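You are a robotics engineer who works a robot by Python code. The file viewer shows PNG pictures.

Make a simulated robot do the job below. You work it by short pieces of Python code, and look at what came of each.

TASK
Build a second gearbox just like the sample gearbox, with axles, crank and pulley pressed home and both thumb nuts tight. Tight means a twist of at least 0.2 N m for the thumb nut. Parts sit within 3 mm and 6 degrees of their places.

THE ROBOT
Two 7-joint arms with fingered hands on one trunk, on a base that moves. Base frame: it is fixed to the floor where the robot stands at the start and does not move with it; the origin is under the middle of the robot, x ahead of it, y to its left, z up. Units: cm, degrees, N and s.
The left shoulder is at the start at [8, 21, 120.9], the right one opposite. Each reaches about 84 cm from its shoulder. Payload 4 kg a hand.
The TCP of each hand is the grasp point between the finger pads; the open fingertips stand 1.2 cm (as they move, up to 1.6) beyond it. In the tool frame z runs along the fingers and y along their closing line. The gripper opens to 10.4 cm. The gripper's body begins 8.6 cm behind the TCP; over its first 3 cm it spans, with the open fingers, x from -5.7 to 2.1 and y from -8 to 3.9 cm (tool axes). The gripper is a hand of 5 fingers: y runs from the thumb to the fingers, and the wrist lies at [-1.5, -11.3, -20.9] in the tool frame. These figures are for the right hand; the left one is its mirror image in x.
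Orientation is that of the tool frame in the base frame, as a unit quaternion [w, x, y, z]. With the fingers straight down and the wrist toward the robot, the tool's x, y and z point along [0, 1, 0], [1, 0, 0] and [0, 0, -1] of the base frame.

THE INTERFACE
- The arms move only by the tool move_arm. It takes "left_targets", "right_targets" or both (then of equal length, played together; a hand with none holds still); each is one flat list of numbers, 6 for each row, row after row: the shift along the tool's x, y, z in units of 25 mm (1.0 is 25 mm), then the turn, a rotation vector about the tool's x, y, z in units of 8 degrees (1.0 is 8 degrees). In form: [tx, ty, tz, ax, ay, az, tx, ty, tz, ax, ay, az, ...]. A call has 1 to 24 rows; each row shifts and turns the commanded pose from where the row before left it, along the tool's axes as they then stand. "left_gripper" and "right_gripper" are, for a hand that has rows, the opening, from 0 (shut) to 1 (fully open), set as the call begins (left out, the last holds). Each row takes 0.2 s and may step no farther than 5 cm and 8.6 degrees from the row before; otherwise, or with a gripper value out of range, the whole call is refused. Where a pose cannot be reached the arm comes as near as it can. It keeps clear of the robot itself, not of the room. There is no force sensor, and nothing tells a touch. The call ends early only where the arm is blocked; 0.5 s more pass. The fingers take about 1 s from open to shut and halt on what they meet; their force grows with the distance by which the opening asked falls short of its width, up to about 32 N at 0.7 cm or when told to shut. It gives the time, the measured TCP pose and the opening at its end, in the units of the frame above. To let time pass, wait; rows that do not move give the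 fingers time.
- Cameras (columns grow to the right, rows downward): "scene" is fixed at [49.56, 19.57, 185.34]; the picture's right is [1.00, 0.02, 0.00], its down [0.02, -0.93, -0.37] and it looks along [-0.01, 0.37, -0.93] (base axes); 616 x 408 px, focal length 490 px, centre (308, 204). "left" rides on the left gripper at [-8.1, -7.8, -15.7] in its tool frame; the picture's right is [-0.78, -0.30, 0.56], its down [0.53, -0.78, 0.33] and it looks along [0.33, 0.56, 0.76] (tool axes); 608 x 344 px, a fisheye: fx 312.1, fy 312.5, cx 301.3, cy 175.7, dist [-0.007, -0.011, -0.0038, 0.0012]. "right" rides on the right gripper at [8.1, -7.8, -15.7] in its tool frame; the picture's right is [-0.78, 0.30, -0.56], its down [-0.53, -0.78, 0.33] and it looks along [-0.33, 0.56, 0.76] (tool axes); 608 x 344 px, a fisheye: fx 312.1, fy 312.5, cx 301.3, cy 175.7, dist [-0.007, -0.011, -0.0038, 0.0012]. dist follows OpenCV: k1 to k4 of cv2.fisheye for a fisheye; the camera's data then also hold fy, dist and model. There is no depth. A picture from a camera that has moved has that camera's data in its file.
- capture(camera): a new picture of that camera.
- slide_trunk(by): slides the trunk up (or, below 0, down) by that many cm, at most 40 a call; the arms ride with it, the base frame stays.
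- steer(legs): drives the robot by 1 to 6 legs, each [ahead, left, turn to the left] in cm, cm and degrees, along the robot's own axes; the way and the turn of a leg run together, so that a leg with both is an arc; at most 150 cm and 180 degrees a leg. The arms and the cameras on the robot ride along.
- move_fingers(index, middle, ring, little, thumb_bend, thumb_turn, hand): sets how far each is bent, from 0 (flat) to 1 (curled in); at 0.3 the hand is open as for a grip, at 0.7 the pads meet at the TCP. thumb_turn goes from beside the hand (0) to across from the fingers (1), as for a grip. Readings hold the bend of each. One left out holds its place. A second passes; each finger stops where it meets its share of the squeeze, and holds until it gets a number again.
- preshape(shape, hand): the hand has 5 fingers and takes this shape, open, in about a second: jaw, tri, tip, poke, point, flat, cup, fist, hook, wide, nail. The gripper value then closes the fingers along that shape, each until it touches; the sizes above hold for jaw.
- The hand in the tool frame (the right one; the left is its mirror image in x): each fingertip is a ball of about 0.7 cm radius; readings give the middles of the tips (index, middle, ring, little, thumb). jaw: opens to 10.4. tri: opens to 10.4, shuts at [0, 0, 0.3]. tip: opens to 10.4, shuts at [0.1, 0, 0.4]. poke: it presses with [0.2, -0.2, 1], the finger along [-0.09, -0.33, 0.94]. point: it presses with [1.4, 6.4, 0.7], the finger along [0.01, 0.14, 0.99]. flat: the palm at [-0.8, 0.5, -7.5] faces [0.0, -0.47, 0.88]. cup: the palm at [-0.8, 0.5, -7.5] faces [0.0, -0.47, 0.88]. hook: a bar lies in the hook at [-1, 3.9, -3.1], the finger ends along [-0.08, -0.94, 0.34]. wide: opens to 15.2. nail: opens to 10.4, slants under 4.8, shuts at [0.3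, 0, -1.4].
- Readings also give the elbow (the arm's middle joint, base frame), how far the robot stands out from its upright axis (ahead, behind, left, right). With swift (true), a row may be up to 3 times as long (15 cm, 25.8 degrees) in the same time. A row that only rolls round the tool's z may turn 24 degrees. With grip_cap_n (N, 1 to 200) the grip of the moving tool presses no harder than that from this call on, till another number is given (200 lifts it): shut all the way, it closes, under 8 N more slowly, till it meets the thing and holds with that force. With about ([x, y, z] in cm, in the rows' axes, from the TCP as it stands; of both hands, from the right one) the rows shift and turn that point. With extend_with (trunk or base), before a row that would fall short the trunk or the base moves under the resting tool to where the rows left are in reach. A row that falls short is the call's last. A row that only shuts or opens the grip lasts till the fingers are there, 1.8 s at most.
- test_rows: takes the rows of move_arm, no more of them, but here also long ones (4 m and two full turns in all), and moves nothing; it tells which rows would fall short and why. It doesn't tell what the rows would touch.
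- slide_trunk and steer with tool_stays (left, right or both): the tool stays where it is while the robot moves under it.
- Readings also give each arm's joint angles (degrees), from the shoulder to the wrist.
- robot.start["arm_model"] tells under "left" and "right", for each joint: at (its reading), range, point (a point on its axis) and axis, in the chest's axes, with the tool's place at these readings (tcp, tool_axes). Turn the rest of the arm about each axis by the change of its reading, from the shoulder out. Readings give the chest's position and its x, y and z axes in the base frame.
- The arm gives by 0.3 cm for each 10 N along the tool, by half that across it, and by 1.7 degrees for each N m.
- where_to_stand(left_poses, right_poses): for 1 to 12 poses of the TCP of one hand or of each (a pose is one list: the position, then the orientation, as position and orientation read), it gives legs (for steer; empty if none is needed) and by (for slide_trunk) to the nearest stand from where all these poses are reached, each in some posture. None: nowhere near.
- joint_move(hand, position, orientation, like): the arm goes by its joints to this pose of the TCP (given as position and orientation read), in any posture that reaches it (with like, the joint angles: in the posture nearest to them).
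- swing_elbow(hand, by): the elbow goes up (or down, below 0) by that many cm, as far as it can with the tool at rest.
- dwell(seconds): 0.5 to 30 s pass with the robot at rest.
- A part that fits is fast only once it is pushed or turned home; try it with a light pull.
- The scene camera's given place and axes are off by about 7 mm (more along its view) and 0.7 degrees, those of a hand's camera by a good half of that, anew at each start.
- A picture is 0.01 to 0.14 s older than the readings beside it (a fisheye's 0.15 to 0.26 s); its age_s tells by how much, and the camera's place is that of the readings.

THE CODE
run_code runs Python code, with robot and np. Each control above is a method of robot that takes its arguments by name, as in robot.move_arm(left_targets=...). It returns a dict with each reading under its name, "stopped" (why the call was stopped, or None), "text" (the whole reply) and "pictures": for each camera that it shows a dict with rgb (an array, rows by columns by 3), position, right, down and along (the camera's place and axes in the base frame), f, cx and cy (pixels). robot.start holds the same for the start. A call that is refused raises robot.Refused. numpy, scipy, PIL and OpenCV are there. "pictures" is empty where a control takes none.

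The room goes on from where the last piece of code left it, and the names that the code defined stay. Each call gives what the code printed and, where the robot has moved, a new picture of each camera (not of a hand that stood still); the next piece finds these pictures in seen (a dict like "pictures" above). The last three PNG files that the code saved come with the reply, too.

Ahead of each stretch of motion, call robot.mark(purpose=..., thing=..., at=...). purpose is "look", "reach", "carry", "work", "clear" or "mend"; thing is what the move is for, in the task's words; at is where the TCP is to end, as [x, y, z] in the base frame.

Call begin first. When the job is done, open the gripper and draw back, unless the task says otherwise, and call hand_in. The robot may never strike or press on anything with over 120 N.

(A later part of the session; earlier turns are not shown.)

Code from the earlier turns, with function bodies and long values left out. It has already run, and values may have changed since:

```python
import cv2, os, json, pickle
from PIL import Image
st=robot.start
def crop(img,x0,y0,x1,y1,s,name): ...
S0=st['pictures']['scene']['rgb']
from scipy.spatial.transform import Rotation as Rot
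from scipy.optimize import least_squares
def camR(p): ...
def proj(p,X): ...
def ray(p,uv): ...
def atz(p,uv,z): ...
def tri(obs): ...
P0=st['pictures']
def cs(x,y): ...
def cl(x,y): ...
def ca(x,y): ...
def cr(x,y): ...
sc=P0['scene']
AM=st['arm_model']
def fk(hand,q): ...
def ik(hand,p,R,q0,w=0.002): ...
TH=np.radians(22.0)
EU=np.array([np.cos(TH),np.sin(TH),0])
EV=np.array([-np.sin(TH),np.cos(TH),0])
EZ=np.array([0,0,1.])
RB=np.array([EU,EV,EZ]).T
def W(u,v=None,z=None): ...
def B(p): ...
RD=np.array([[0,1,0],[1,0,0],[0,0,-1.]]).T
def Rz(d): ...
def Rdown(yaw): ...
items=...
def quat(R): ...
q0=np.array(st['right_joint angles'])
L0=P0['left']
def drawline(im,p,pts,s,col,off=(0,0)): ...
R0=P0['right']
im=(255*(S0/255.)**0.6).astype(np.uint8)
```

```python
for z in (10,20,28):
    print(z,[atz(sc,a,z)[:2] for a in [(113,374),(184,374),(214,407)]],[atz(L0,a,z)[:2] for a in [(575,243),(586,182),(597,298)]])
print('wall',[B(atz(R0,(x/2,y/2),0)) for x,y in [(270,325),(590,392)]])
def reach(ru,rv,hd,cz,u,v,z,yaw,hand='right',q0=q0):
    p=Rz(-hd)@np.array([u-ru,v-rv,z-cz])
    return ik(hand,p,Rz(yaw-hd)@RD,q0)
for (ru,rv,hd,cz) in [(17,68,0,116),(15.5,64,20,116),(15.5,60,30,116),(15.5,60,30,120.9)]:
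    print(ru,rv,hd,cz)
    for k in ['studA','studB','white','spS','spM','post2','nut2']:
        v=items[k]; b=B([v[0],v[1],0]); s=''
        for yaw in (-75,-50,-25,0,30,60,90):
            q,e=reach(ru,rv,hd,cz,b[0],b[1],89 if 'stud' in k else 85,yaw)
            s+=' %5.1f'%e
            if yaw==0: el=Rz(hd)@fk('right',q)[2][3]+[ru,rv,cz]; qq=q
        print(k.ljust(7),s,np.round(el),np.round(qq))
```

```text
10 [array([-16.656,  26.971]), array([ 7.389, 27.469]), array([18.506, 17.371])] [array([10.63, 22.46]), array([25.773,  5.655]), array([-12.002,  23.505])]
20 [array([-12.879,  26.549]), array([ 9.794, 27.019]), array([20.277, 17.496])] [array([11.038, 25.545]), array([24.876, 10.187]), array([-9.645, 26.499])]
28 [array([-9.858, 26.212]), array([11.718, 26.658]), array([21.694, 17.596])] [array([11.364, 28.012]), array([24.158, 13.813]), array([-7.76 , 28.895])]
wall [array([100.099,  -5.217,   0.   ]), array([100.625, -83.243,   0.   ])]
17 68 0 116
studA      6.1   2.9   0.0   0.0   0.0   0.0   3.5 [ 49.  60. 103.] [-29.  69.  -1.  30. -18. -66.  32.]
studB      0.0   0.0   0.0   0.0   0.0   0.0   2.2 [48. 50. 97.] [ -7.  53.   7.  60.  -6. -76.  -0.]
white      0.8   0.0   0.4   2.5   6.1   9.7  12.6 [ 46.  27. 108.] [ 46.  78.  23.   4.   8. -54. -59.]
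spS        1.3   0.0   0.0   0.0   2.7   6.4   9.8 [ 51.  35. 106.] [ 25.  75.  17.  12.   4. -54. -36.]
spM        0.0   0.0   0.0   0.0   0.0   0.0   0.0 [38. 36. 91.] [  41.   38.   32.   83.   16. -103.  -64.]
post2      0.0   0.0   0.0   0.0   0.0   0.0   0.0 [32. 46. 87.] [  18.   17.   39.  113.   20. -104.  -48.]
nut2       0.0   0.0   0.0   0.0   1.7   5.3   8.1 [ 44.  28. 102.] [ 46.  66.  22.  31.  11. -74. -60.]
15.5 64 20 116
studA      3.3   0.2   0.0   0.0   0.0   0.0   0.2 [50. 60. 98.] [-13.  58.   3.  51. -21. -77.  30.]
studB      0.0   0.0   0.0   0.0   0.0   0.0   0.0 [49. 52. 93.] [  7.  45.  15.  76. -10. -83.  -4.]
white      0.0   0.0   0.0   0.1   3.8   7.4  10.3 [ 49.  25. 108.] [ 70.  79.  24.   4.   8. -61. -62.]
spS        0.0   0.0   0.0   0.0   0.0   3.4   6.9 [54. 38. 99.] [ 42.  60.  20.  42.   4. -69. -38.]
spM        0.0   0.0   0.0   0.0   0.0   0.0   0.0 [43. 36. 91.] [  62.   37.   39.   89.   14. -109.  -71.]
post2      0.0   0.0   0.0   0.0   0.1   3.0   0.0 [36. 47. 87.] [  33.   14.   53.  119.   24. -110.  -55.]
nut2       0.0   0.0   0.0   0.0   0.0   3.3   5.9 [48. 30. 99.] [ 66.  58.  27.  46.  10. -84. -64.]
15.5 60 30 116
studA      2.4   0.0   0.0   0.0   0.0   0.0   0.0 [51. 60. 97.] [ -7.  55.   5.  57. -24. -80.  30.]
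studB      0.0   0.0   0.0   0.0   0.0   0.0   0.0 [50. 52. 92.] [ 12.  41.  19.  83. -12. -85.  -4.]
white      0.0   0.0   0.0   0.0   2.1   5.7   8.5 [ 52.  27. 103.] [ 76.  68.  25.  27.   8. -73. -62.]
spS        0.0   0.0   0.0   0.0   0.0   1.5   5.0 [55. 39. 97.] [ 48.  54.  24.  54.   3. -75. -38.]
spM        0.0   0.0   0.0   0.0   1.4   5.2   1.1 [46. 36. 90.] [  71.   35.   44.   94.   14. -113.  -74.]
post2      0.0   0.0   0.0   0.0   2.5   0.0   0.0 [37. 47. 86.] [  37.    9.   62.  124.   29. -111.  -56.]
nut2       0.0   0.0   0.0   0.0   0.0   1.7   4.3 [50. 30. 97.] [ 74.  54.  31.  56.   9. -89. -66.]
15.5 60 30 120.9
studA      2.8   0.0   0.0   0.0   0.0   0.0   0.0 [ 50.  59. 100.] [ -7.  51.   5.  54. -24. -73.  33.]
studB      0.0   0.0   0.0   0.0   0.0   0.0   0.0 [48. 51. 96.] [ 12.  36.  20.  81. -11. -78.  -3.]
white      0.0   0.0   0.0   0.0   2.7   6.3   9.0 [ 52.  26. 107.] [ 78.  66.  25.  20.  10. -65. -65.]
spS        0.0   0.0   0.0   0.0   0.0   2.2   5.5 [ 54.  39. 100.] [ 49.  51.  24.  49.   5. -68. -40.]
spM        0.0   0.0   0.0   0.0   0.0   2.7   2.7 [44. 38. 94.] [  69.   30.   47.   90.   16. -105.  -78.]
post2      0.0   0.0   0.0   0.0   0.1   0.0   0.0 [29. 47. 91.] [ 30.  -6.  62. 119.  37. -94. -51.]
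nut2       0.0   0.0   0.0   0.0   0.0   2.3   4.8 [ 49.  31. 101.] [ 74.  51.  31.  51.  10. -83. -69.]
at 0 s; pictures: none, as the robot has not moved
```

```python
from scipy.spatial.transform import Slerp
def q2R(q): return Rot.from_quat([q[1],q[2],q[3],q[0]]).as_matrix()
last={'r':st}
cmd={h:[np.array(st[h+'_position'],float),q2R(st[h+'_orientation'])] for h in('left','right')}
LOG=[]
def meas(h='right',r=None):
    r=r or last['r']; return np.array(r[h+'_position'],float),q2R(r[h+'_orientation'])
def ang(R): return np.degrees(Rot.from_matrix(R).as_rotvec())
def plan(p0,R0,wps,vmax=3.5,wmax=7.5,acc=1.2,blend=2.5,vend=None):
    # wps: list of (p,R); polyline with rounded corners, trapezoid speed; returns poses per row
    P=[np.array(p0,float)]+[np.array(w[0],float) for w in wps]; Rs=[R0]+[w[1] for w in wps]
    L=[max(np.linalg.norm(P[i+1]-P[i]),np.linalg.norm(ang(Rs[i].T@Rs[i+1]))*vmax/wmax,1e-4) for i in range(len(wps))]
    S=np.r_[0,np.cumsum(L)]; sl=Slerp(S,Rot.from_matrix(np.array(Rs)))
    PA=np.array(P)
    def lin(s): return np.array([np.interp(s,S,PA[:,k]) for k in range(3)])
    def pos(s):
        for i in range(1,len(S)-1):
            b=min(blend,L[i-1]/2,L[i]/2)
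            if b>1e-3 and abs(s-S[i])<b:
                t=(s-S[i]+b)/(2*b); return (1-t)**2*lin(S[i]-b)+2*t*(1-t)*P[i]+t*t*lin(S[i]+b)
        return lin(s)
    T=S[-1]; n=1
    while True:
        v=np.array([min(vmax,acc*(i+.7),(vend or acc*.7)+acc*(n-1-i)) for i in range(n)])
        if v.sum()>=T: break
        n+=1
    ss=np.minimum(np.cumsum(v)*T/v.sum(),T)
    return [(pos(s),sl(s).as_matrix()) for s in ss]
def torows(p,R,poses):
    rows=[]
    for p2,R2 in poses:
        rows.append(np.r_[R.T@(p2-p)/2.5,ang(R.T@R2)/8]); p,R=p2,R2
    return rows
def report(h='right'):
    r=last['r']; p,R=meas(h); cp,cR=cmd[h]
    print('t=%.1f'%r['time_s'],h,'uvz',B(p),'err',B(p-cp),'rot err',B(ang(R@cR.T)),'gap',r[h+'_finger_gap'],'stopped',r['stopped'])
def play(poses,h='right',grip=None,quiet=False,**kw):
    r=None
    for i in range(0,len(poses),24):
        ch=poses[i:i+24]
        a={h+'_targets':[float(x) for x in np.concatenate(torows(*cmd[h],ch))]}
        if grip is not None and i==0: a[h+'_gripper']=float(grip)
        r=robot.move_arm(**a,**kw); last['r']=r; LOG.append((h,ch[-1],r['text']))
        cmd[h]=[ch[-1][0].copy(),ch[-1][1].copy()]
        if r['stopped']:
            print('STOPPED',r['text']); break
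    if not quiet: report(h)
    return r
def go(wps,h='right',grip=None,vmax=3.5,wmax=7.5,acc=1.2,blend=2.5,vend=None,hold=0,**kw):
    ws=[];R=cmd[h][1]
    for w in wps:
        if len(w)==4: R=Rdown(w[3]) if np.isscalar(w[3]) else w[3]
        ws.append((W(*w[:3]),R))
    ps=plan(*cmd[h],ws,vmax,wmax,acc,blend,vend)
    return play(ps+[ps[-1]]*hold,h,grip,**kw)
def test(wps,h='right'):
    ws=[];R=cmd[h][1]
    for w in wps:
        if len(w)==4: R=Rdown(w[3]) if np.isscalar(w[3]) else w[3]
        ws.append((W(*w[:3]),R))
    print(robot.test_rows(**{h+'_targets':[float(x) for x in np.concatenate(torows(*cmd[h],ws))]})['text'])
def mark(purpose,thing,uvz): robot.mark(purpose=purpose,thing=thing,at=[float(round(x,1)) for x in W(*uvz)])
for tgt,Rt in [((36,40,102),RD),((40,38,102),Rz(-10)@RD)]:
    print(ik('left',np.array(tgt)-[0,0,120.9],Rt,np.array(st['left_joint angles'])))
    test([(*B(tgt),Rt)],'left')
```

```text
(array([  84.78 ,   42.214,  -40.081,  119.357,   54.802, -107.73 ,   -6.685]), np.float64(0.0012848147968329167))
every row is in reach
left fingertips at the last pose, as now bent (base frame): [[41.8, 39.3, 101.8], [41.9, 41.0, 101.8], [42.0, 42.7, 102.2], [41.6, 44.2, 104.1], [30.1, 39.9, 101.9]]
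(array([  78.239,   46.054,  -42.052,  112.985,   57.982, -103.697,  -10.209]), np.float64(0.0011660270905373246))
every row is in reach
left fingertips at the last pose, as now bent (base frame): [[45.6, 36.3, 101.8], [46.0, 38.0, 101.7], [46.3, 39.6, 102.2], [46.3, 41.2, 104.1], [34.1, 38.9, 101.9]]
at 0 s; pictures: scene
```

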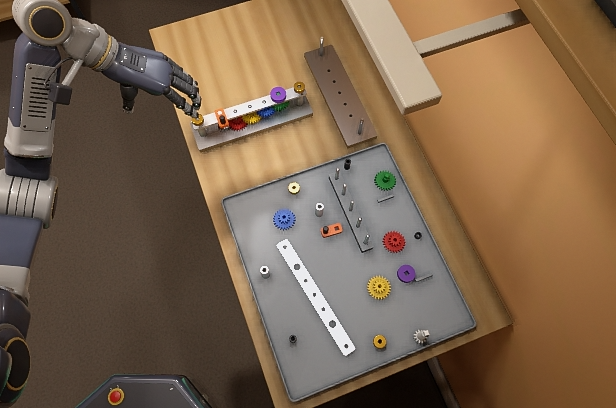

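```python
tg=B((38,38,103))
mark('clear','left arm, tucked in for the drive to the base plate',tg)
r=go([(*tg,cmd['left'][1])],'left')
print(r['text'])
```

```text
t=3.5 left uvz [ 49.491  21.054 103.19 ] err [0.022 0.056 0.19 ] rot err [0. 0. 0.] gap 10.35 stopped None
time_s: 3.5
left_position: [38.0, 38.06, 103.19]
left_orientation: [0.0, 0.707, 0.707, -0.001]
left_finger_gap: 10.35
left_shape: jaw
left_bend: [0.3, 0.3, 0.3, 0.3, 0.3, 0.97]
left_fingertips: [[-0.51, 5.81, 0.28], [1.09, 5.94, 0.41], [2.79, 5.98, 0.03], [4.3, 5.63, -1.89], [-0.04, -5.9, 0.2]]
left_joint angles: [85.5, 50.2, -47.9, 120.7, 59.2, -103.4, 4.4]
left_elbow: [8.3, 43.31, 100.69]
right_position: [54.82, 7.44, 107.51]
right_orientation: [0.001, 0.707, 0.707, -0.002]
right_finger_gap: 10.35
right_shape: jaw
right_bend: [0.3, 0.3, 0.3, 0.3, 0.3, 0.97]
right_fingertips: [[0.63, 5.86, 0.28], [-1.13, 5.9, 0.37], [-2.82, 5.89, -0.04], [-4.34, 5.65, -1.92], [0.01, -5.93, 0.18]]
right_joint angles: [-35.4, 62.1, -3.0, 75.7, -19.7, -106.3, 26.5]
right_elbow: [28.99, -6.08, 104.86]
left joints allow a turn about the tool's z of: [150.0, -90.0]
trunk travel left (down, up): [-58.4, 25.6]
robot x, y, heading: [0.03, 0.24, -0.1]
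stands out: [62.4, 27.0, 50.7, 29.8]
chest position: [0.26, 0.16, 120.88]
chest axes: [[1.0, 0.0, -0.0022], [0.0, 1.0, -0.0017], [0.0022, 0.0017, 1.0]]
at 4 s; pictures: scene, left
```

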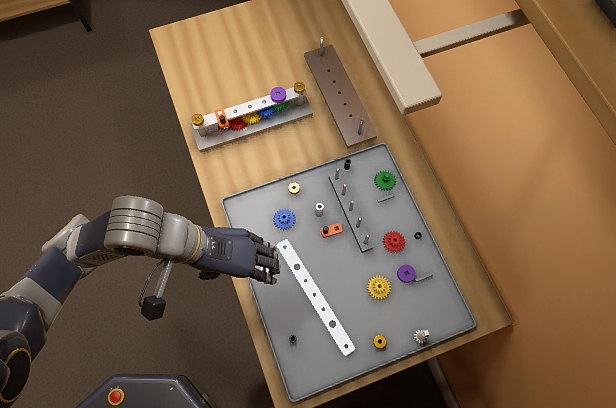

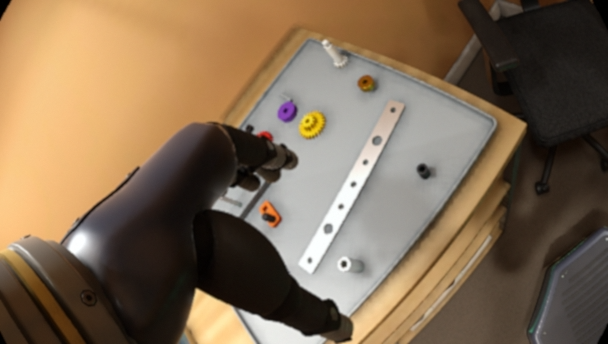

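```python
VIEWS=[('start_r',P0['right']),('start_l',P0['left']),('tuck_l',seen['left'])]
SC1=seen['scene']
def twist(tgt_xy,tgt_hd):
    x,y,hd=last['r']['robot x, y, heading']; th=np.radians(tgt_hd-hd)
    d=(Rz(-hd)@np.array([tgt_xy[0]-x,tgt_xy[1]-y,0]))[:2]
    if abs(th)<1e-4: return [float(d[0]),float(d[1]),0.]
    V=np.array([[np.sin(th),-(1-np.cos(th))],[1-np.cos(th),np.sin(th)]])/th
    a=np.linalg.solve(V,d); return [float(a[0]),float(a[1]),float(np.degrees(th))]
leg=twist(W(12.5,63,0),42); print(leg)
mark('reach','stand in front of the base plate and tray',(61.5,88.7,107.5))
r=robot.steer(legs=[leg]); last['r']=r
print(r['text']); x,y,hd=r['robot x, y, heading']; print(B([x,y,0]))
```

```text
[11.486258861491192, 64.4450870655374, 42.1]
time_s: 8.0
left_position: [-8.85, 117.82, 103.25]
left_orientation: [0.001, 0.411, 0.912, -0.002]
left_finger_gap: 10.35
left_shape: jaw
left_bend: [0.3, 0.3, 0.3, 0.3, 0.3, 0.97]
left_fingertips: [[-0.51, 5.81, 0.28], [1.09, 5.94, 0.41], [2.79, 5.98, 0.03], [4.3, 5.63, -1.89], [-0.04, -5.9, 0.2]]
left_joint angles: [85.5, 50.3, -47.9, 120.7, 59.3, -103.5, 4.4]
left_elbow: [-34.52, 101.91, 100.69]
right_position: [23.9, 105.96, 107.49]
right_orientation: [0.001, 0.412, 0.911, -0.002]
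right_finger_gap: 10.35
right_shape: jaw
right_bend: [0.3, 0.3, 0.3, 0.3, 0.3, 0.97]
right_fingertips: [[0.63, 5.86, 0.28], [-1.13, 5.9, 0.37], [-2.82, 5.89, -0.04], [-4.34, 5.65, -1.92], [0.01, -5.93, 0.18]]
right_joint angles: [-35.4, 62.1, -3.0, 75.8, -19.8, -106.3, 26.6]
right_elbow: [13.54, 78.32, 105.36]
trunk travel left (down, up): [-58.3, 25.7]
robot x, y, heading: [-12.15, 64.08, 41.7]
stands out: [62.4, 27.0, 50.7, 29.7]
chest position: [-12.13, 64.58, 120.77]
chest axes: [[0.7504, 0.661, -0.0021], [-0.661, 0.7504, -0.0022], [0.0001, 0.0031, 1.0]]
[12.74  63.965  0.   ]
at 8 s; pictures: scene, right, left
```

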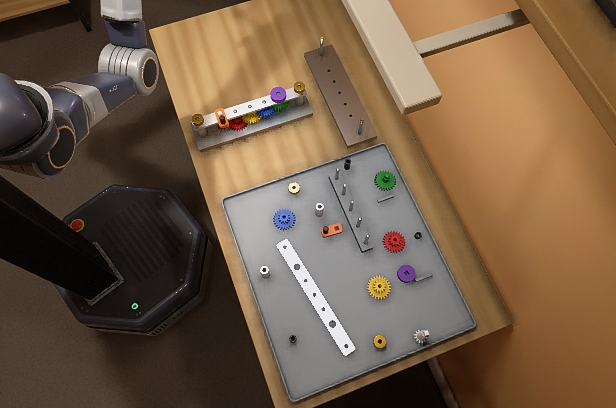

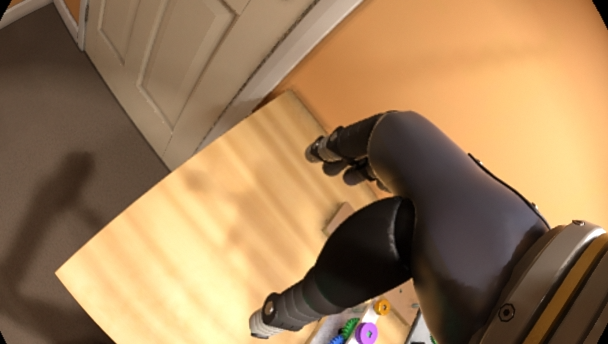

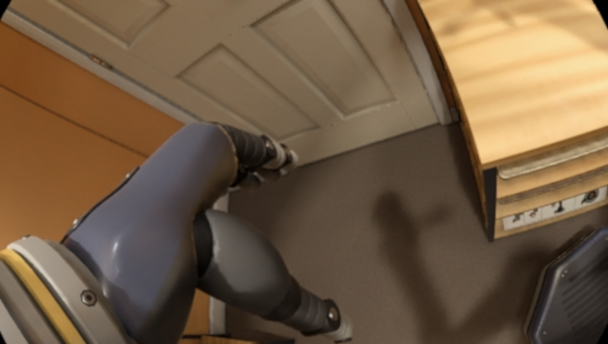

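```python
VIEWS+= [('d1_r',seen['right']),('d1_l',seen['left'])]
im=(255*(seen['scene']['rgb']/255.)**0.5).astype(np.uint8); crop(im,40,160,280,360,4,'a.png')
im=(255*(seen['left']['rgb']/255.)**0.6).astype(np.uint8); crop(im,428,120,608,344,4.5,'b.png')
for z in (5,15,22,28): print(z,[B(atz(sc,a,z))[:2] for a in [(207,236),(212,243),(172,187),(200,297)]])
print(B(atz(seen['left'],(492,240),0)),B(atz(seen['left'],(606,213),0)),B(atz(seen['left'],(484,166),82.5)),B(atz(seen['right'],(55,272),82.5)))
```

```text
5 [array([37.903, 69.127]), array([38.9  , 65.719]), array([30.593, 94.103]), array([28.793, 47.287])]
15 [array([38.755, 65.271]), array([39.697, 62.051]), array([31.851, 88.862]), array([30.151, 44.642])]
22 [array([39.352, 62.571]), array([40.256, 59.484]), array([32.732, 85.193]), array([31.102, 42.79 ])]
28 [array([39.864, 60.257]), array([40.734, 57.284]), array([33.487, 82.048]), array([31.917, 41.203])]
[48.318 98.422  0.   ] [45.779 49.183 -0.   ] [ 45.338 100.215  82.5  ] [ 47.253 100.68   82.5  ]
at 8 s; pictures: a.png, b.png
```

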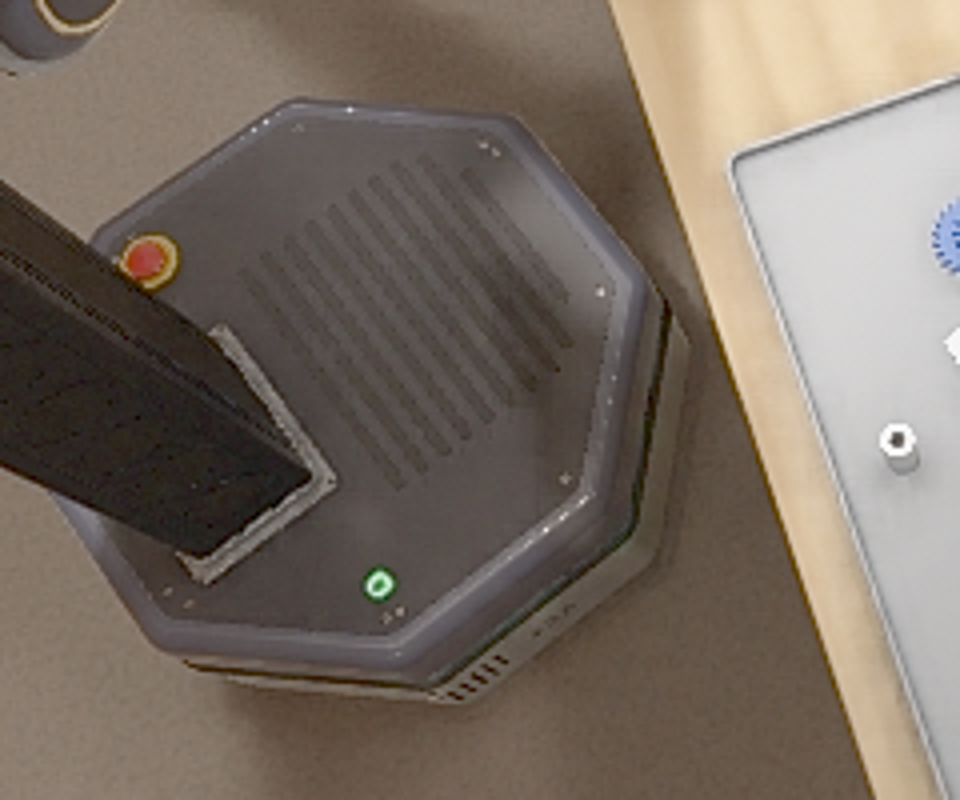

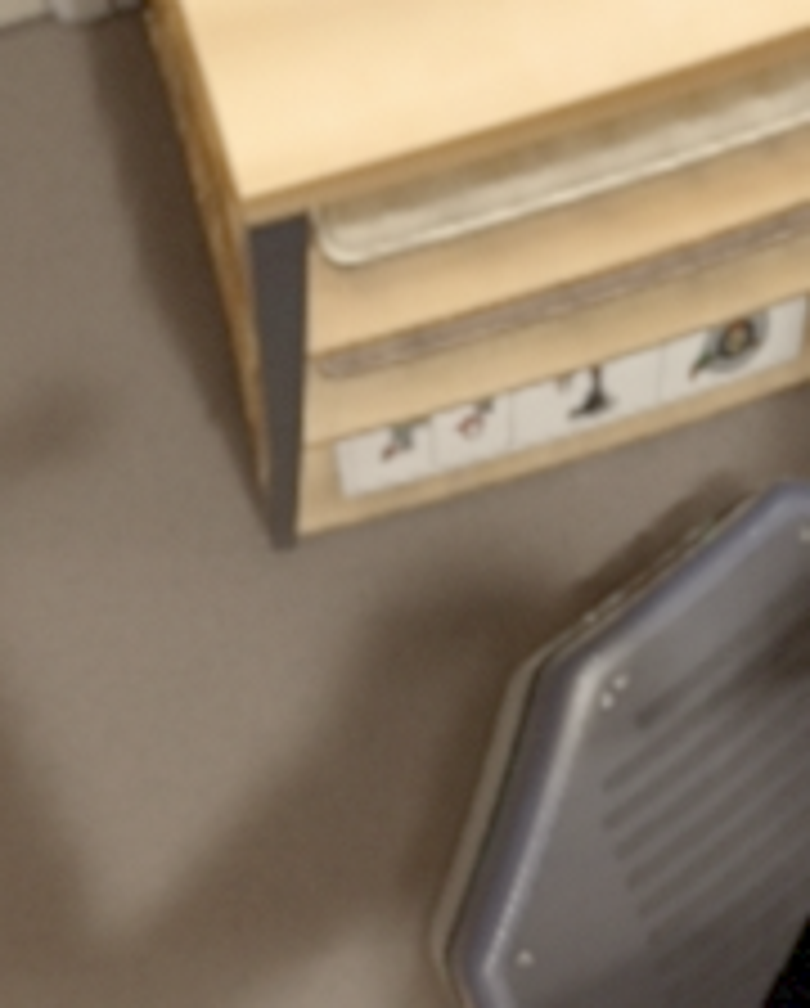

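```python
leg=twist(W(16.8,63.3,0),last['r']['robot x, y, heading'][2]); print(leg)
mark('reach','stand in front of the base plate and tray',(65.8,88.5,107.5))
r=robot.steer(legs=[leg]); last['r']=r
print(r['text']); x,y,hd=r['robot x, y, heading']; print(B([x,y,0]))
VIEWS+=[('d2_r',r['pictures']['right'])]
mark('reach','axle',(65.8,88.5,107.5))
r=robot.preshape(shape='tri',hand='right'); last['r']=r
print(r['text'])
for h in('left','right'): cmd[h]=list(meas(h))
print(B(cmd['right'][0]),ang(cmd['right'][1]@Rdown(0).T))
```

```text
[3.5985277995394003, -1.9952383848041413, 0.0]
time_s: 9.5
left_position: [-4.64, 118.65, 103.27]
left_orientation: [0.0, 0.411, 0.912, -0.002]
left_finger_gap: 10.36
left_shape: jaw
left_bend: [0.3, 0.3, 0.3, 0.3, 0.3, 0.97]
left_fingertips: [[-0.51, 5.81, 0.28], [1.09, 5.94, 0.41], [2.79, 5.98, 0.03], [4.3, 5.63, -1.89], [-0.04, -5.9, 0.2]]
left_joint angles: [85.5, 50.3, -47.9, 120.8, 59.3, -103.5, 4.4]
left_elbow: [-30.19, 103.4, 100.68]
right_position: [28.05, 106.85, 107.55]
right_orientation: [0.0, 0.413, 0.911, -0.002]
right_finger_gap: 10.35
right_shape: jaw
right_bend: [0.3, 0.3, 0.3, 0.3, 0.3, 0.97]
right_fingertips: [[0.63, 5.86, 0.28], [-1.13, 5.9, 0.37], [-2.82, 5.89, -0.04], [-4.34, 5.65, -1.92], [0.01, -5.93, 0.18]]
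right_joint angles: [-35.4, 62.0, -3.0, 75.8, -19.7, -106.3, 26.5]
right_elbow: [17.84, 79.56, 104.85]
trunk travel left (down, up): [-58.3, 25.7]
robot x, y, heading: [-8.19, 65.18, 41.0]
stands out: [62.5, 27.0, 50.6, 29.9]
chest position: [-8.04, 65.45, 120.77]
chest axes: [[0.7505, 0.6609, -0.003], [-0.6609, 0.7505, -0.0011], [0.0015, 0.0028, 1.0]]
[16.823 63.502  0.   ]
Traceback (most recent call last):
  File "code11", line 6, in <module>
    VIEWS+=[('d2_r',r['pictures']['right'])]
                    ~~~~~~~~~~~~~^^^^^^^^^
KeyError: 'right'
at 10 s; pictures: scene, right, left
```

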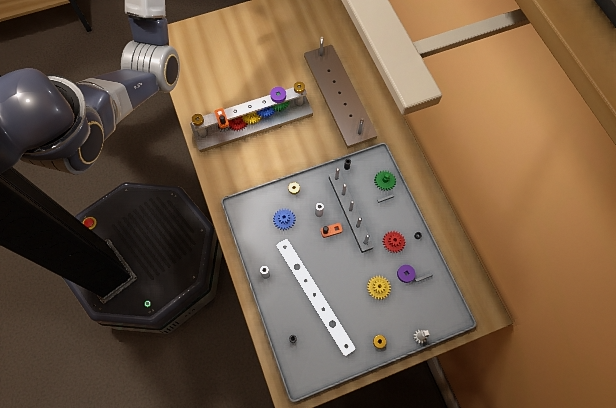

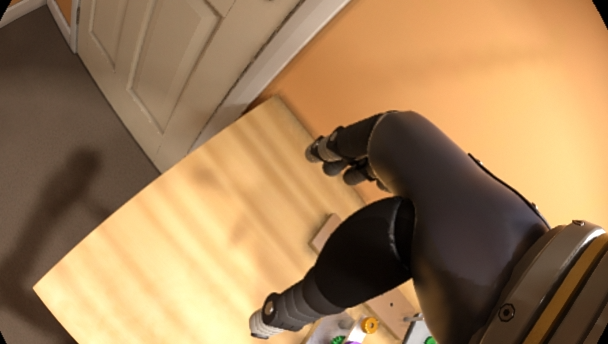

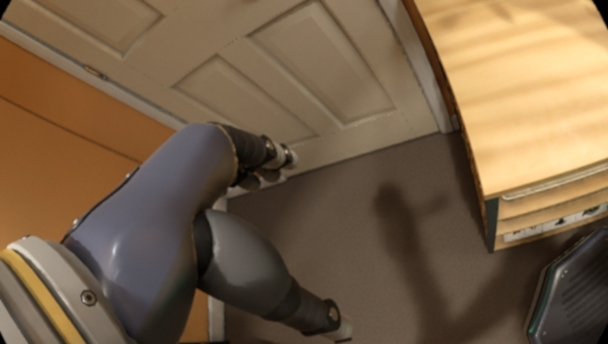

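```python
V={}
def cap(name,cam='right'):
    p=robot.capture(camera=cam)['pictures'][cam]
    p=dict(p); p['tcp']=meas('left' if cam=='left' else 'right'); p['tips']=last['r'][('left' if cam=='left' else 'right')+'_fingertips']; V[name]=p; return p
cap('d2')
mark('reach','axle',(76.2,41.6,95))
r=robot.preshape(shape='tri',hand='right'); last['r']=r
print(r['right_fingertips'],r['right_bend'])
for h in('left','right'): cmd[h]=list(meas(h))
print(B(cmd['right'][0]),ang(cmd['right'][1]@Rdown(0).T))
r=go([(68,70,101,-20)],grip=0.25)
print(r['right_fingertips'],r['right_bend'],r['right_elbow'],r['chest position'])
rc=robot.capture(camera='right'); print(rc.keys(), rc['text'])
cap('w1')
```

```text
[[0.71, 5.81, 0.32], [-0.94, 5.92, 0.35], [-2.54, -0.82, -5.39], [-3.66, -0.9, -5.68], [0.04, -6.01, 0.22]] [0.31, 0.3, 0.94, 0.93, 0.3, 0.97]
[ 65.843  88.542 107.43 ] [-0.32  -0.062 19.435]
t=13.2 right uvz [ 67.994  69.92  101.18 ] err [-0.006 -0.08   0.18 ] rot err [0.419 0.186 0.107] gap 2.67 stopped None
[[0.91, 2.0, 0.36], [-0.78, 2.07, 0.35], [-2.47, -0.63, -5.59], [-3.61, -0.83, -6.14], [0.03, -2.06, 0.22]] [0.6, 0.6, 0.95, 0.96, 0.59, 1.0] [16.39, 73.28, 97.71] [-8.1, 65.39, 120.91]
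dict_keys(['stopped', 'text', 'taken', 'pictures']) taken
at 13 s; pictures: scene, right
```

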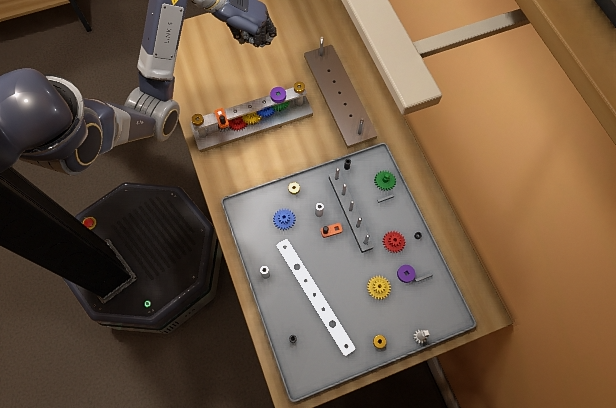

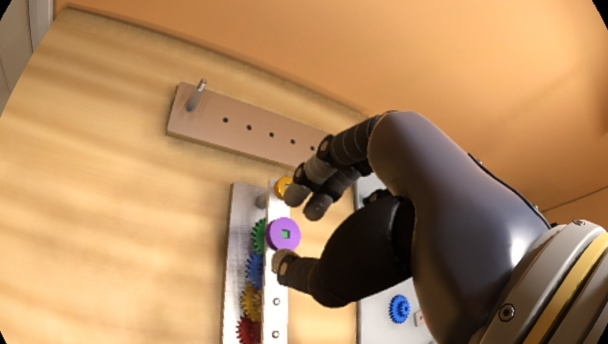

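```python
crop(V['w1']['rgb'],150,70,360,344,4.5,'a.png')
def chest():
    r=last['r']; return np.array(r['chest position']),np.array(r['chest axes']).T
def armsol(u,v,z,R,dz=0,q=None,hand='right'):
    c,CR=chest(); c=c+[0,0,dz]
    q=np.array(last['r'][hand+'_joint angles']) if q is None else q
    q,e=ik(hand,CR.T@(W(u,v,z)-c),CR.T@R,q)
    pts=[B(CR@p+c) for p in fk(hand,q)[2]]
    return q,e,pts
def segd(a,b,p):
    t=np.clip((p-a)@(b-a)/((b-a)@(b-a)),0,1); return np.linalg.norm(a+t*(b-a)-p)
obs=[np.array(x,float) for x in [(50.9,65.6,89.5),(55,62,92),(56,65.6,89.5),(70.6,65.6,90),(76,65.6,89.5)]]
for dz in (0,5,10):
    print('dz',dz)
    for k,(u,v,z) in dict(A=(85.7,75.6,86),h0=(85.7,70.3,84.5),h4=(85.7,56,84.5),Bs=(85.7,50.8,86),rack=(76,41,86),white=(79,2.4,85),spS=(88.5,22,84),post2=(53.6,26,85),blue=(61.5,36.6,84)).items():
        s=''
        for yaw in (-50,-25,0,40,80):
            q,e,pts=armsol(u,v,z,Rdown(yaw),dz)
            d=min(min(segd(pts[3],pts[5],o),segd(pts[1],pts[3],o)) for o in obs)
            s+=' | e%.1f d%.0f el%s'%(e,d,np.round(pts[3]).astype(int))
        print(k.ljust(6),s)
```

```text
dz 0
A       | e0.5 d19 el[ 53  64 111] | e0.0 d12 el[ 50  62 104] | e0.0 d10 el[ 48  60 101] | e0.0 d10 el[ 50  59 101] | e0.0 d17 el[ 56  58 108]
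h0      | e0.0 d14 el[ 52  62 106] | e0.0 d9 el[ 49  60 100] | e0.0 d8 el[47 58 98] | e0.0 d9 el[49 56 99] | e0.0 d15 el[ 55  56 106]
h4      | e0.0 d9 el[49 57 99] | e0.0 d9 el[46 55 96] | e0.0 d11 el[46 53 96] | e0.0 d12 el[49 52 97] | e0.0 d16 el[ 56  51 104]
Bs      | e0.0 d10 el[49 55 98] | e0.0 d11 el[47 54 96] | e0.0 d12 el[47 52 96] | e0.0 d14 el[50 51 98] | e0.0 d19 el[ 57  48 105]
rack    | e0.0 d14 el[41 52 93] | e0.0 d16 el[40 50 92] | e0.0 d18 el[40 50 92] | e0.0 d17 el[46 48 95] | e0.0 d19 el[51 45 98]
white   | e0.0 d30 el[ 52  34 103] | e0.0 d33 el[ 52  31 105] | e0.1 d38 el[ 51  25 111] | e4.9 d39 el[ 51  25 112] | e9.2 d38 el[ 52  25 112]
spS     | e0.0 d21 el[ 54  43 101] | e0.0 d22 el[ 53  42 100] | e0.0 d25 el[ 54  40 102] | e1.0 d34 el[ 56  32 111] | e5.8 d34 el[ 57  33 112]
post2   | e0.0 d32 el[21 46 93] | e0.0 d33 el[23 47 92] | e0.0 d27 el[31 48 91] | e0.1 d32 el[31 39 92] | e0.0 d40 el[27 27 98]
blue    | e0.0 d22 el[26 45 91] | e0.0 d25 el[24 44 92] | e0.0 d28 el[26 46 91] | e0.0 d23 el[36 48 91] | e0.0 d32 el[35 35 93]
dz 5
A       | e1.5 d21 el[ 53  64 114] | e0.0 d16 el[ 50  62 108] | e0.0 d13 el[ 48  60 105] | e0.0 d13 el[ 49  58 105] | e0.0 d19 el[ 57  57 114]
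h0      | e0.0 d19 el[ 53  62 111] | e0.0 d13 el[ 48  59 105] | e0.0 d11 el[ 47  57 103] | e0.0 d13 el[ 49  56 103] | e0.0 d19 el[ 56  55 111]
h4      | e0.0 d12 el[ 48  56 103] | e0.0 d12 el[ 46  54 101] | e0.0 d13 el[ 45  53 100] | e0.0 d15 el[ 48  52 102] | e0.0 d21 el[ 56  50 109]
Bs      | e0.0 d13 el[ 48  54 102] | e0.0 d13 el[ 45  53 100] | e0.0 d15 el[ 45  52 100] | e0.0 d16 el[ 49  50 102] | e0.0 d22 el[ 56  48 109]
rack    | e0.0 d16 el[39 51 97] | e0.0 d18 el[37 50 97] | e0.0 d20 el[38 49 97] | e0.0 d19 el[44 48 99] | e0.0 d20 el[ 50  45 103]
white   | e0.0 d33 el[ 51  33 107] | e0.0 d36 el[ 51  30 110] | e1.1 d40 el[ 50  26 114] | e5.8 d41 el[ 50  26 115] | e10.0 d41 el[ 51  26 115]
spS     | e0.0 d23 el[ 53  43 105] | e0.0 d24 el[ 52  42 105] | e0.0 d27 el[ 54  39 107] | e2.0 d36 el[ 55  33 114] | e6.7 d36 el[ 56  33 114]
post2   | e0.0 d33 el[18 45 99] | e0.0 d36 el[18 46 99] | e0.0 d32 el[26 48 96] | e0.0 d27 el[36 44 96] | e1.6 d38 el[31 32 99]
blue    | e0.0 d22 el[24 43 97] | e0.0 d26 el[22 43 98] | e0.0 d29 el[23 44 97] | e0.0 d26 el[33 48 96] | e0.0 d28 el[37 41 97]
dz 10
A       | e2.7 d22 el[ 52  63 116] | e0.0 d21 el[ 51  62 115] | e0.0 d17 el[ 48  59 110] | e0.0 d17 el[ 50  58 110] | e1.2 d19 el[ 56  57 117]
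h0      | e1.1 d19 el[ 52  61 116] | e0.0 d17 el[ 49  59 110] | e0.0 d15 el[ 47  57 107] | e0.0 d16 el[ 49  56 108] | e0.7 d19 el[ 56  54 116]
h4      | e0.0 d16 el[ 49  55 108] | e0.0 d15 el[ 45  54 105] | e0.0 d16 el[ 44  52 104] | e0.0 d18 el[ 48  51 106] | e0.0 d27 el[ 57  48 115]
Bs      | e0.0 d16 el[ 48  54 107] | e0.0 d16 el[ 45  52 105] | e0.0 d17 el[ 44  51 104] | e0.0 d20 el[ 49  50 107] | e0.0 d28 el[ 57  46 115]
rack    | e0.0 d18 el[ 38  50 102] | e0.0 d20 el[ 36  49 101] | e0.0 d22 el[ 37  49 101] | e0.0 d21 el[ 43  48 103] | e0.0 d23 el[ 50  45 107]
white   | e0.0 d37 el[ 51  32 113] | e0.1 d42 el[ 50  28 116] | e2.4 d42 el[ 50  27 117] | e7.0 d43 el[ 50  26 117] | e11.0 d43 el[ 51  27 118]
spS     | e0.0 d28 el[ 53  42 110] | e0.0 d28 el[ 52  41 110] | e0.0 d32 el[ 54  38 113] | e3.3 d37 el[ 55  34 116] | e7.8 d38 el[ 55  34 117]
post2   | e0.0 d33 el[ 17  44 105] | e0.0 d37 el[ 16  43 105] | e0.0 d35 el[ 23  47 102] | e0.0 d26 el[ 37  46 101] | e0.0 d44 el[ 27  30 106]
blue    | e0.0 d22 el[ 23  43 102] | e0.0 d26 el[ 21  42 103] | e0.0 d30 el[ 21  43 103] | e0.0 d28 el[ 31  48 101] | e0.0 d24 el[ 40  46 102]
at 13 s; pictures: a.png
```

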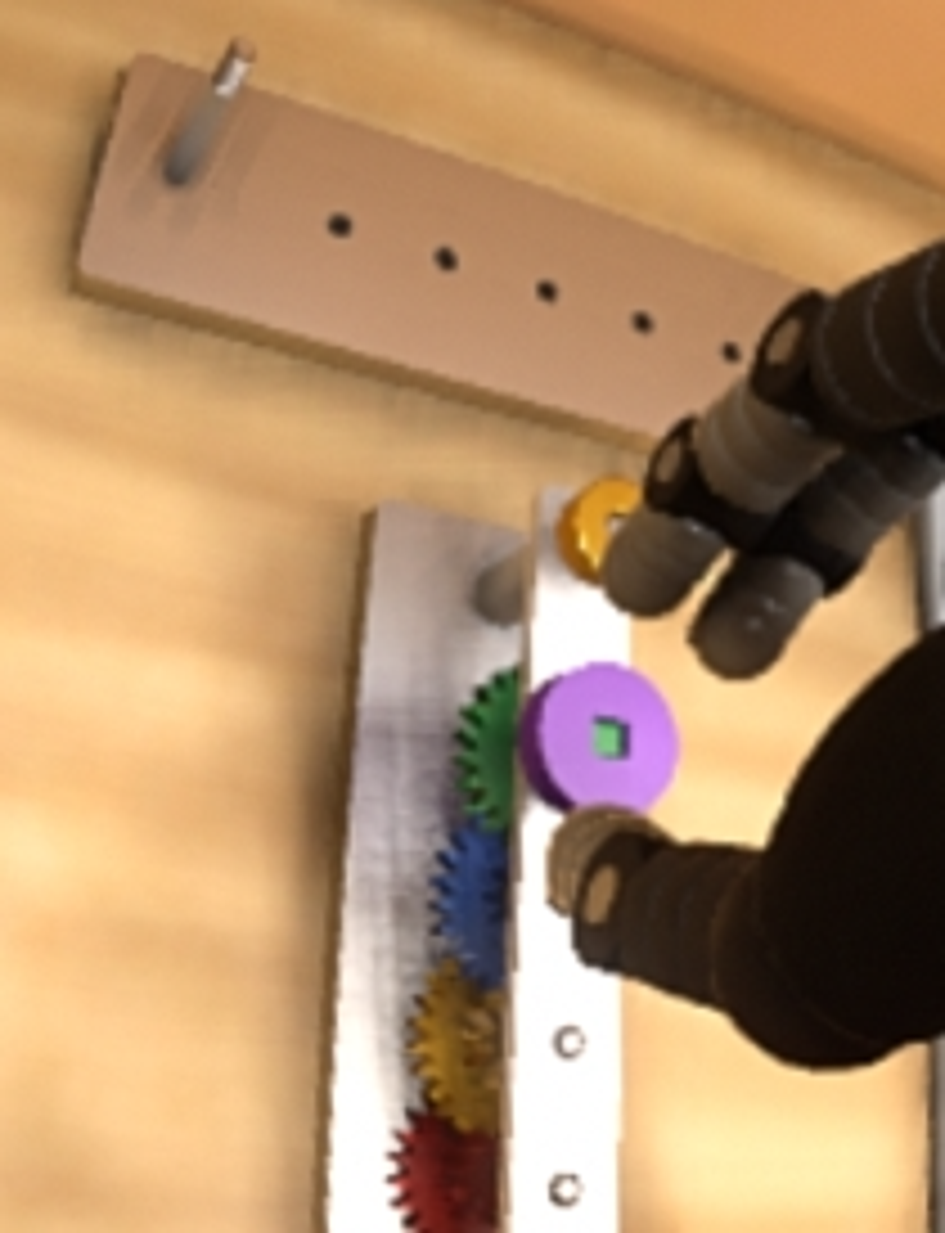

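```python
mark('reach','axle',(68,70,101))
r=robot.slide_trunk(by=6,tool_stays='right'); last['r']=r
report(); print(r['right_elbow'],r['chest position'],r['right_joint angles'])
cmd['left']=list(meas('left'))
mark('reach','axle',(76.2,41.6,95))
r=go([(70,52,99,10)])
print(B(r['right_elbow']),r['chest position'],r['right_joint angles'])
p=cap('w2')
crop(p['rgb'],0,60,360,344,3.6,'a.png')
```

```text
t=14.6 right uvz [ 68.003  69.917 101.13 ] err [ 0.003 -0.083  0.13 ] rot err [0.419 0.186 0.107] gap 2.67 stopped None
[15.31, 69.66, 101.01] [-8.14, 65.45, 126.9] [-33.9, 34.2, 10.7, 97.6, -40.2, -106.9, 42.9]
t=16.6 right uvz [70.026 51.832 99.21 ] err [ 0.026 -0.168  0.21 ] rot err [0.089 0.072 0.102] gap 2.67 stopped None
[38.699 50.856 97.84 ] [-8.03, 65.28, 126.79] [-6.4, 20.2, 25.4, 115.9, -1.7, -97.6, -11.9]
at 17 s; pictures: scene, right, left, a.png
```

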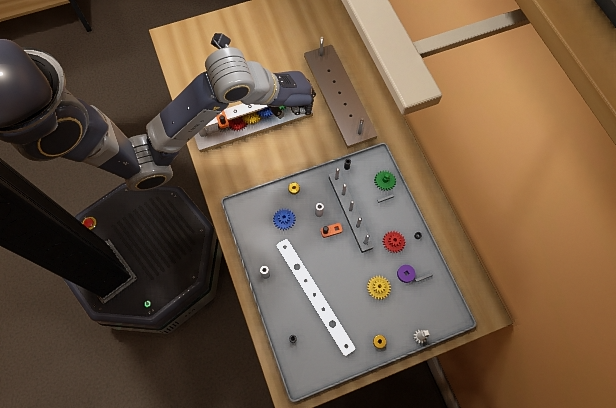

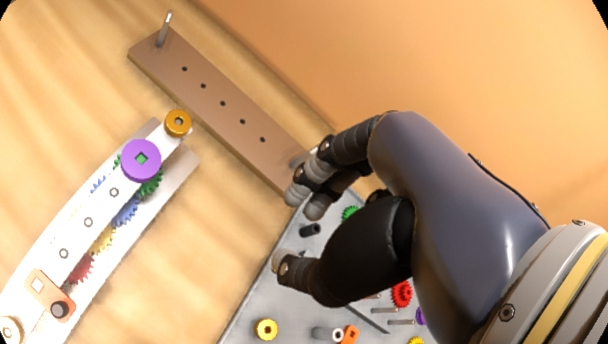

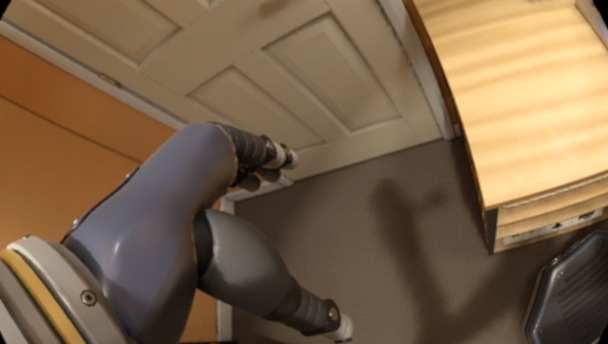

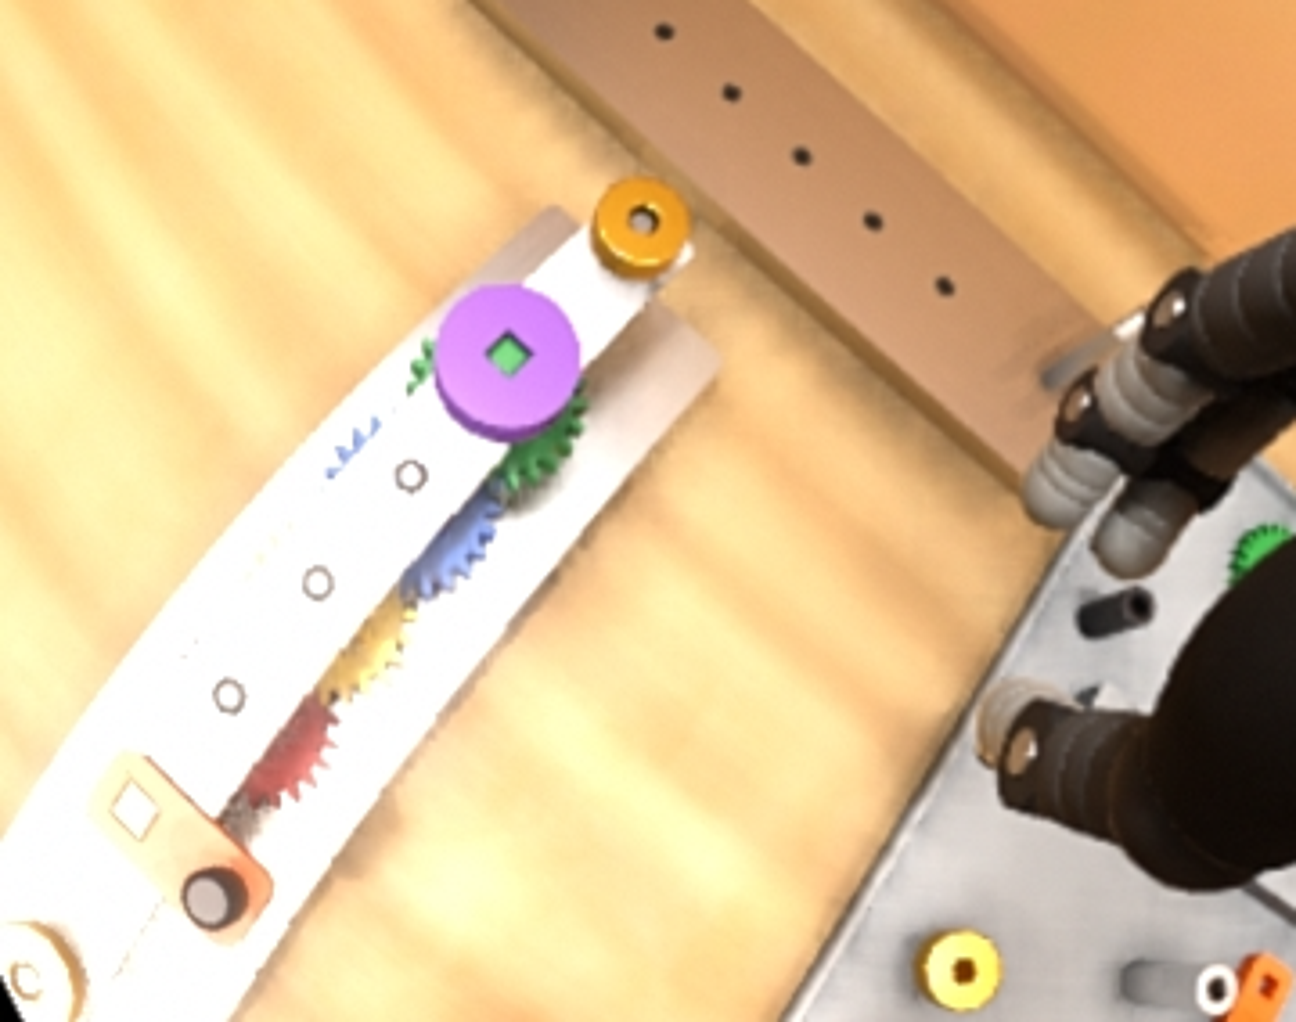

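```python
mark('reach','axle',(76.2,25,95))
r=go([(74,38,97,5)])
p=cap('w3')
r=go([(76.2,25,95,0)])
print(B(r['right_elbow']),r['chest position'],r['right_joint angles'])
p=cap('w4')
crop(V['w3']['rgb'],0,0,400,344,3.2,'a.png')
crop(V['w4']['rgb'],60,30,400,344,3.8,'b.png')
```

```text
t=18.8 right uvz [74.133 37.705 96.97 ] err [ 0.133 -0.295 -0.03 ] rot err [ 0.116  0.229 -0.087] gap 2.67 stopped None
t=20.6 right uvz [76.348 24.741 94.96 ] err [ 0.148 -0.259 -0.04 ] rot err [ 0.349  0.097 -0.079] gap 2.67 stopped None
[ 48.398  44.457 102.35 ] [-8.08, 65.31, 126.87] [29.6, 38.2, 37.0, 83.4, 4.1, -88.6, -45.1]
at 21 s; pictures: scene, right, a.png, b.png
```

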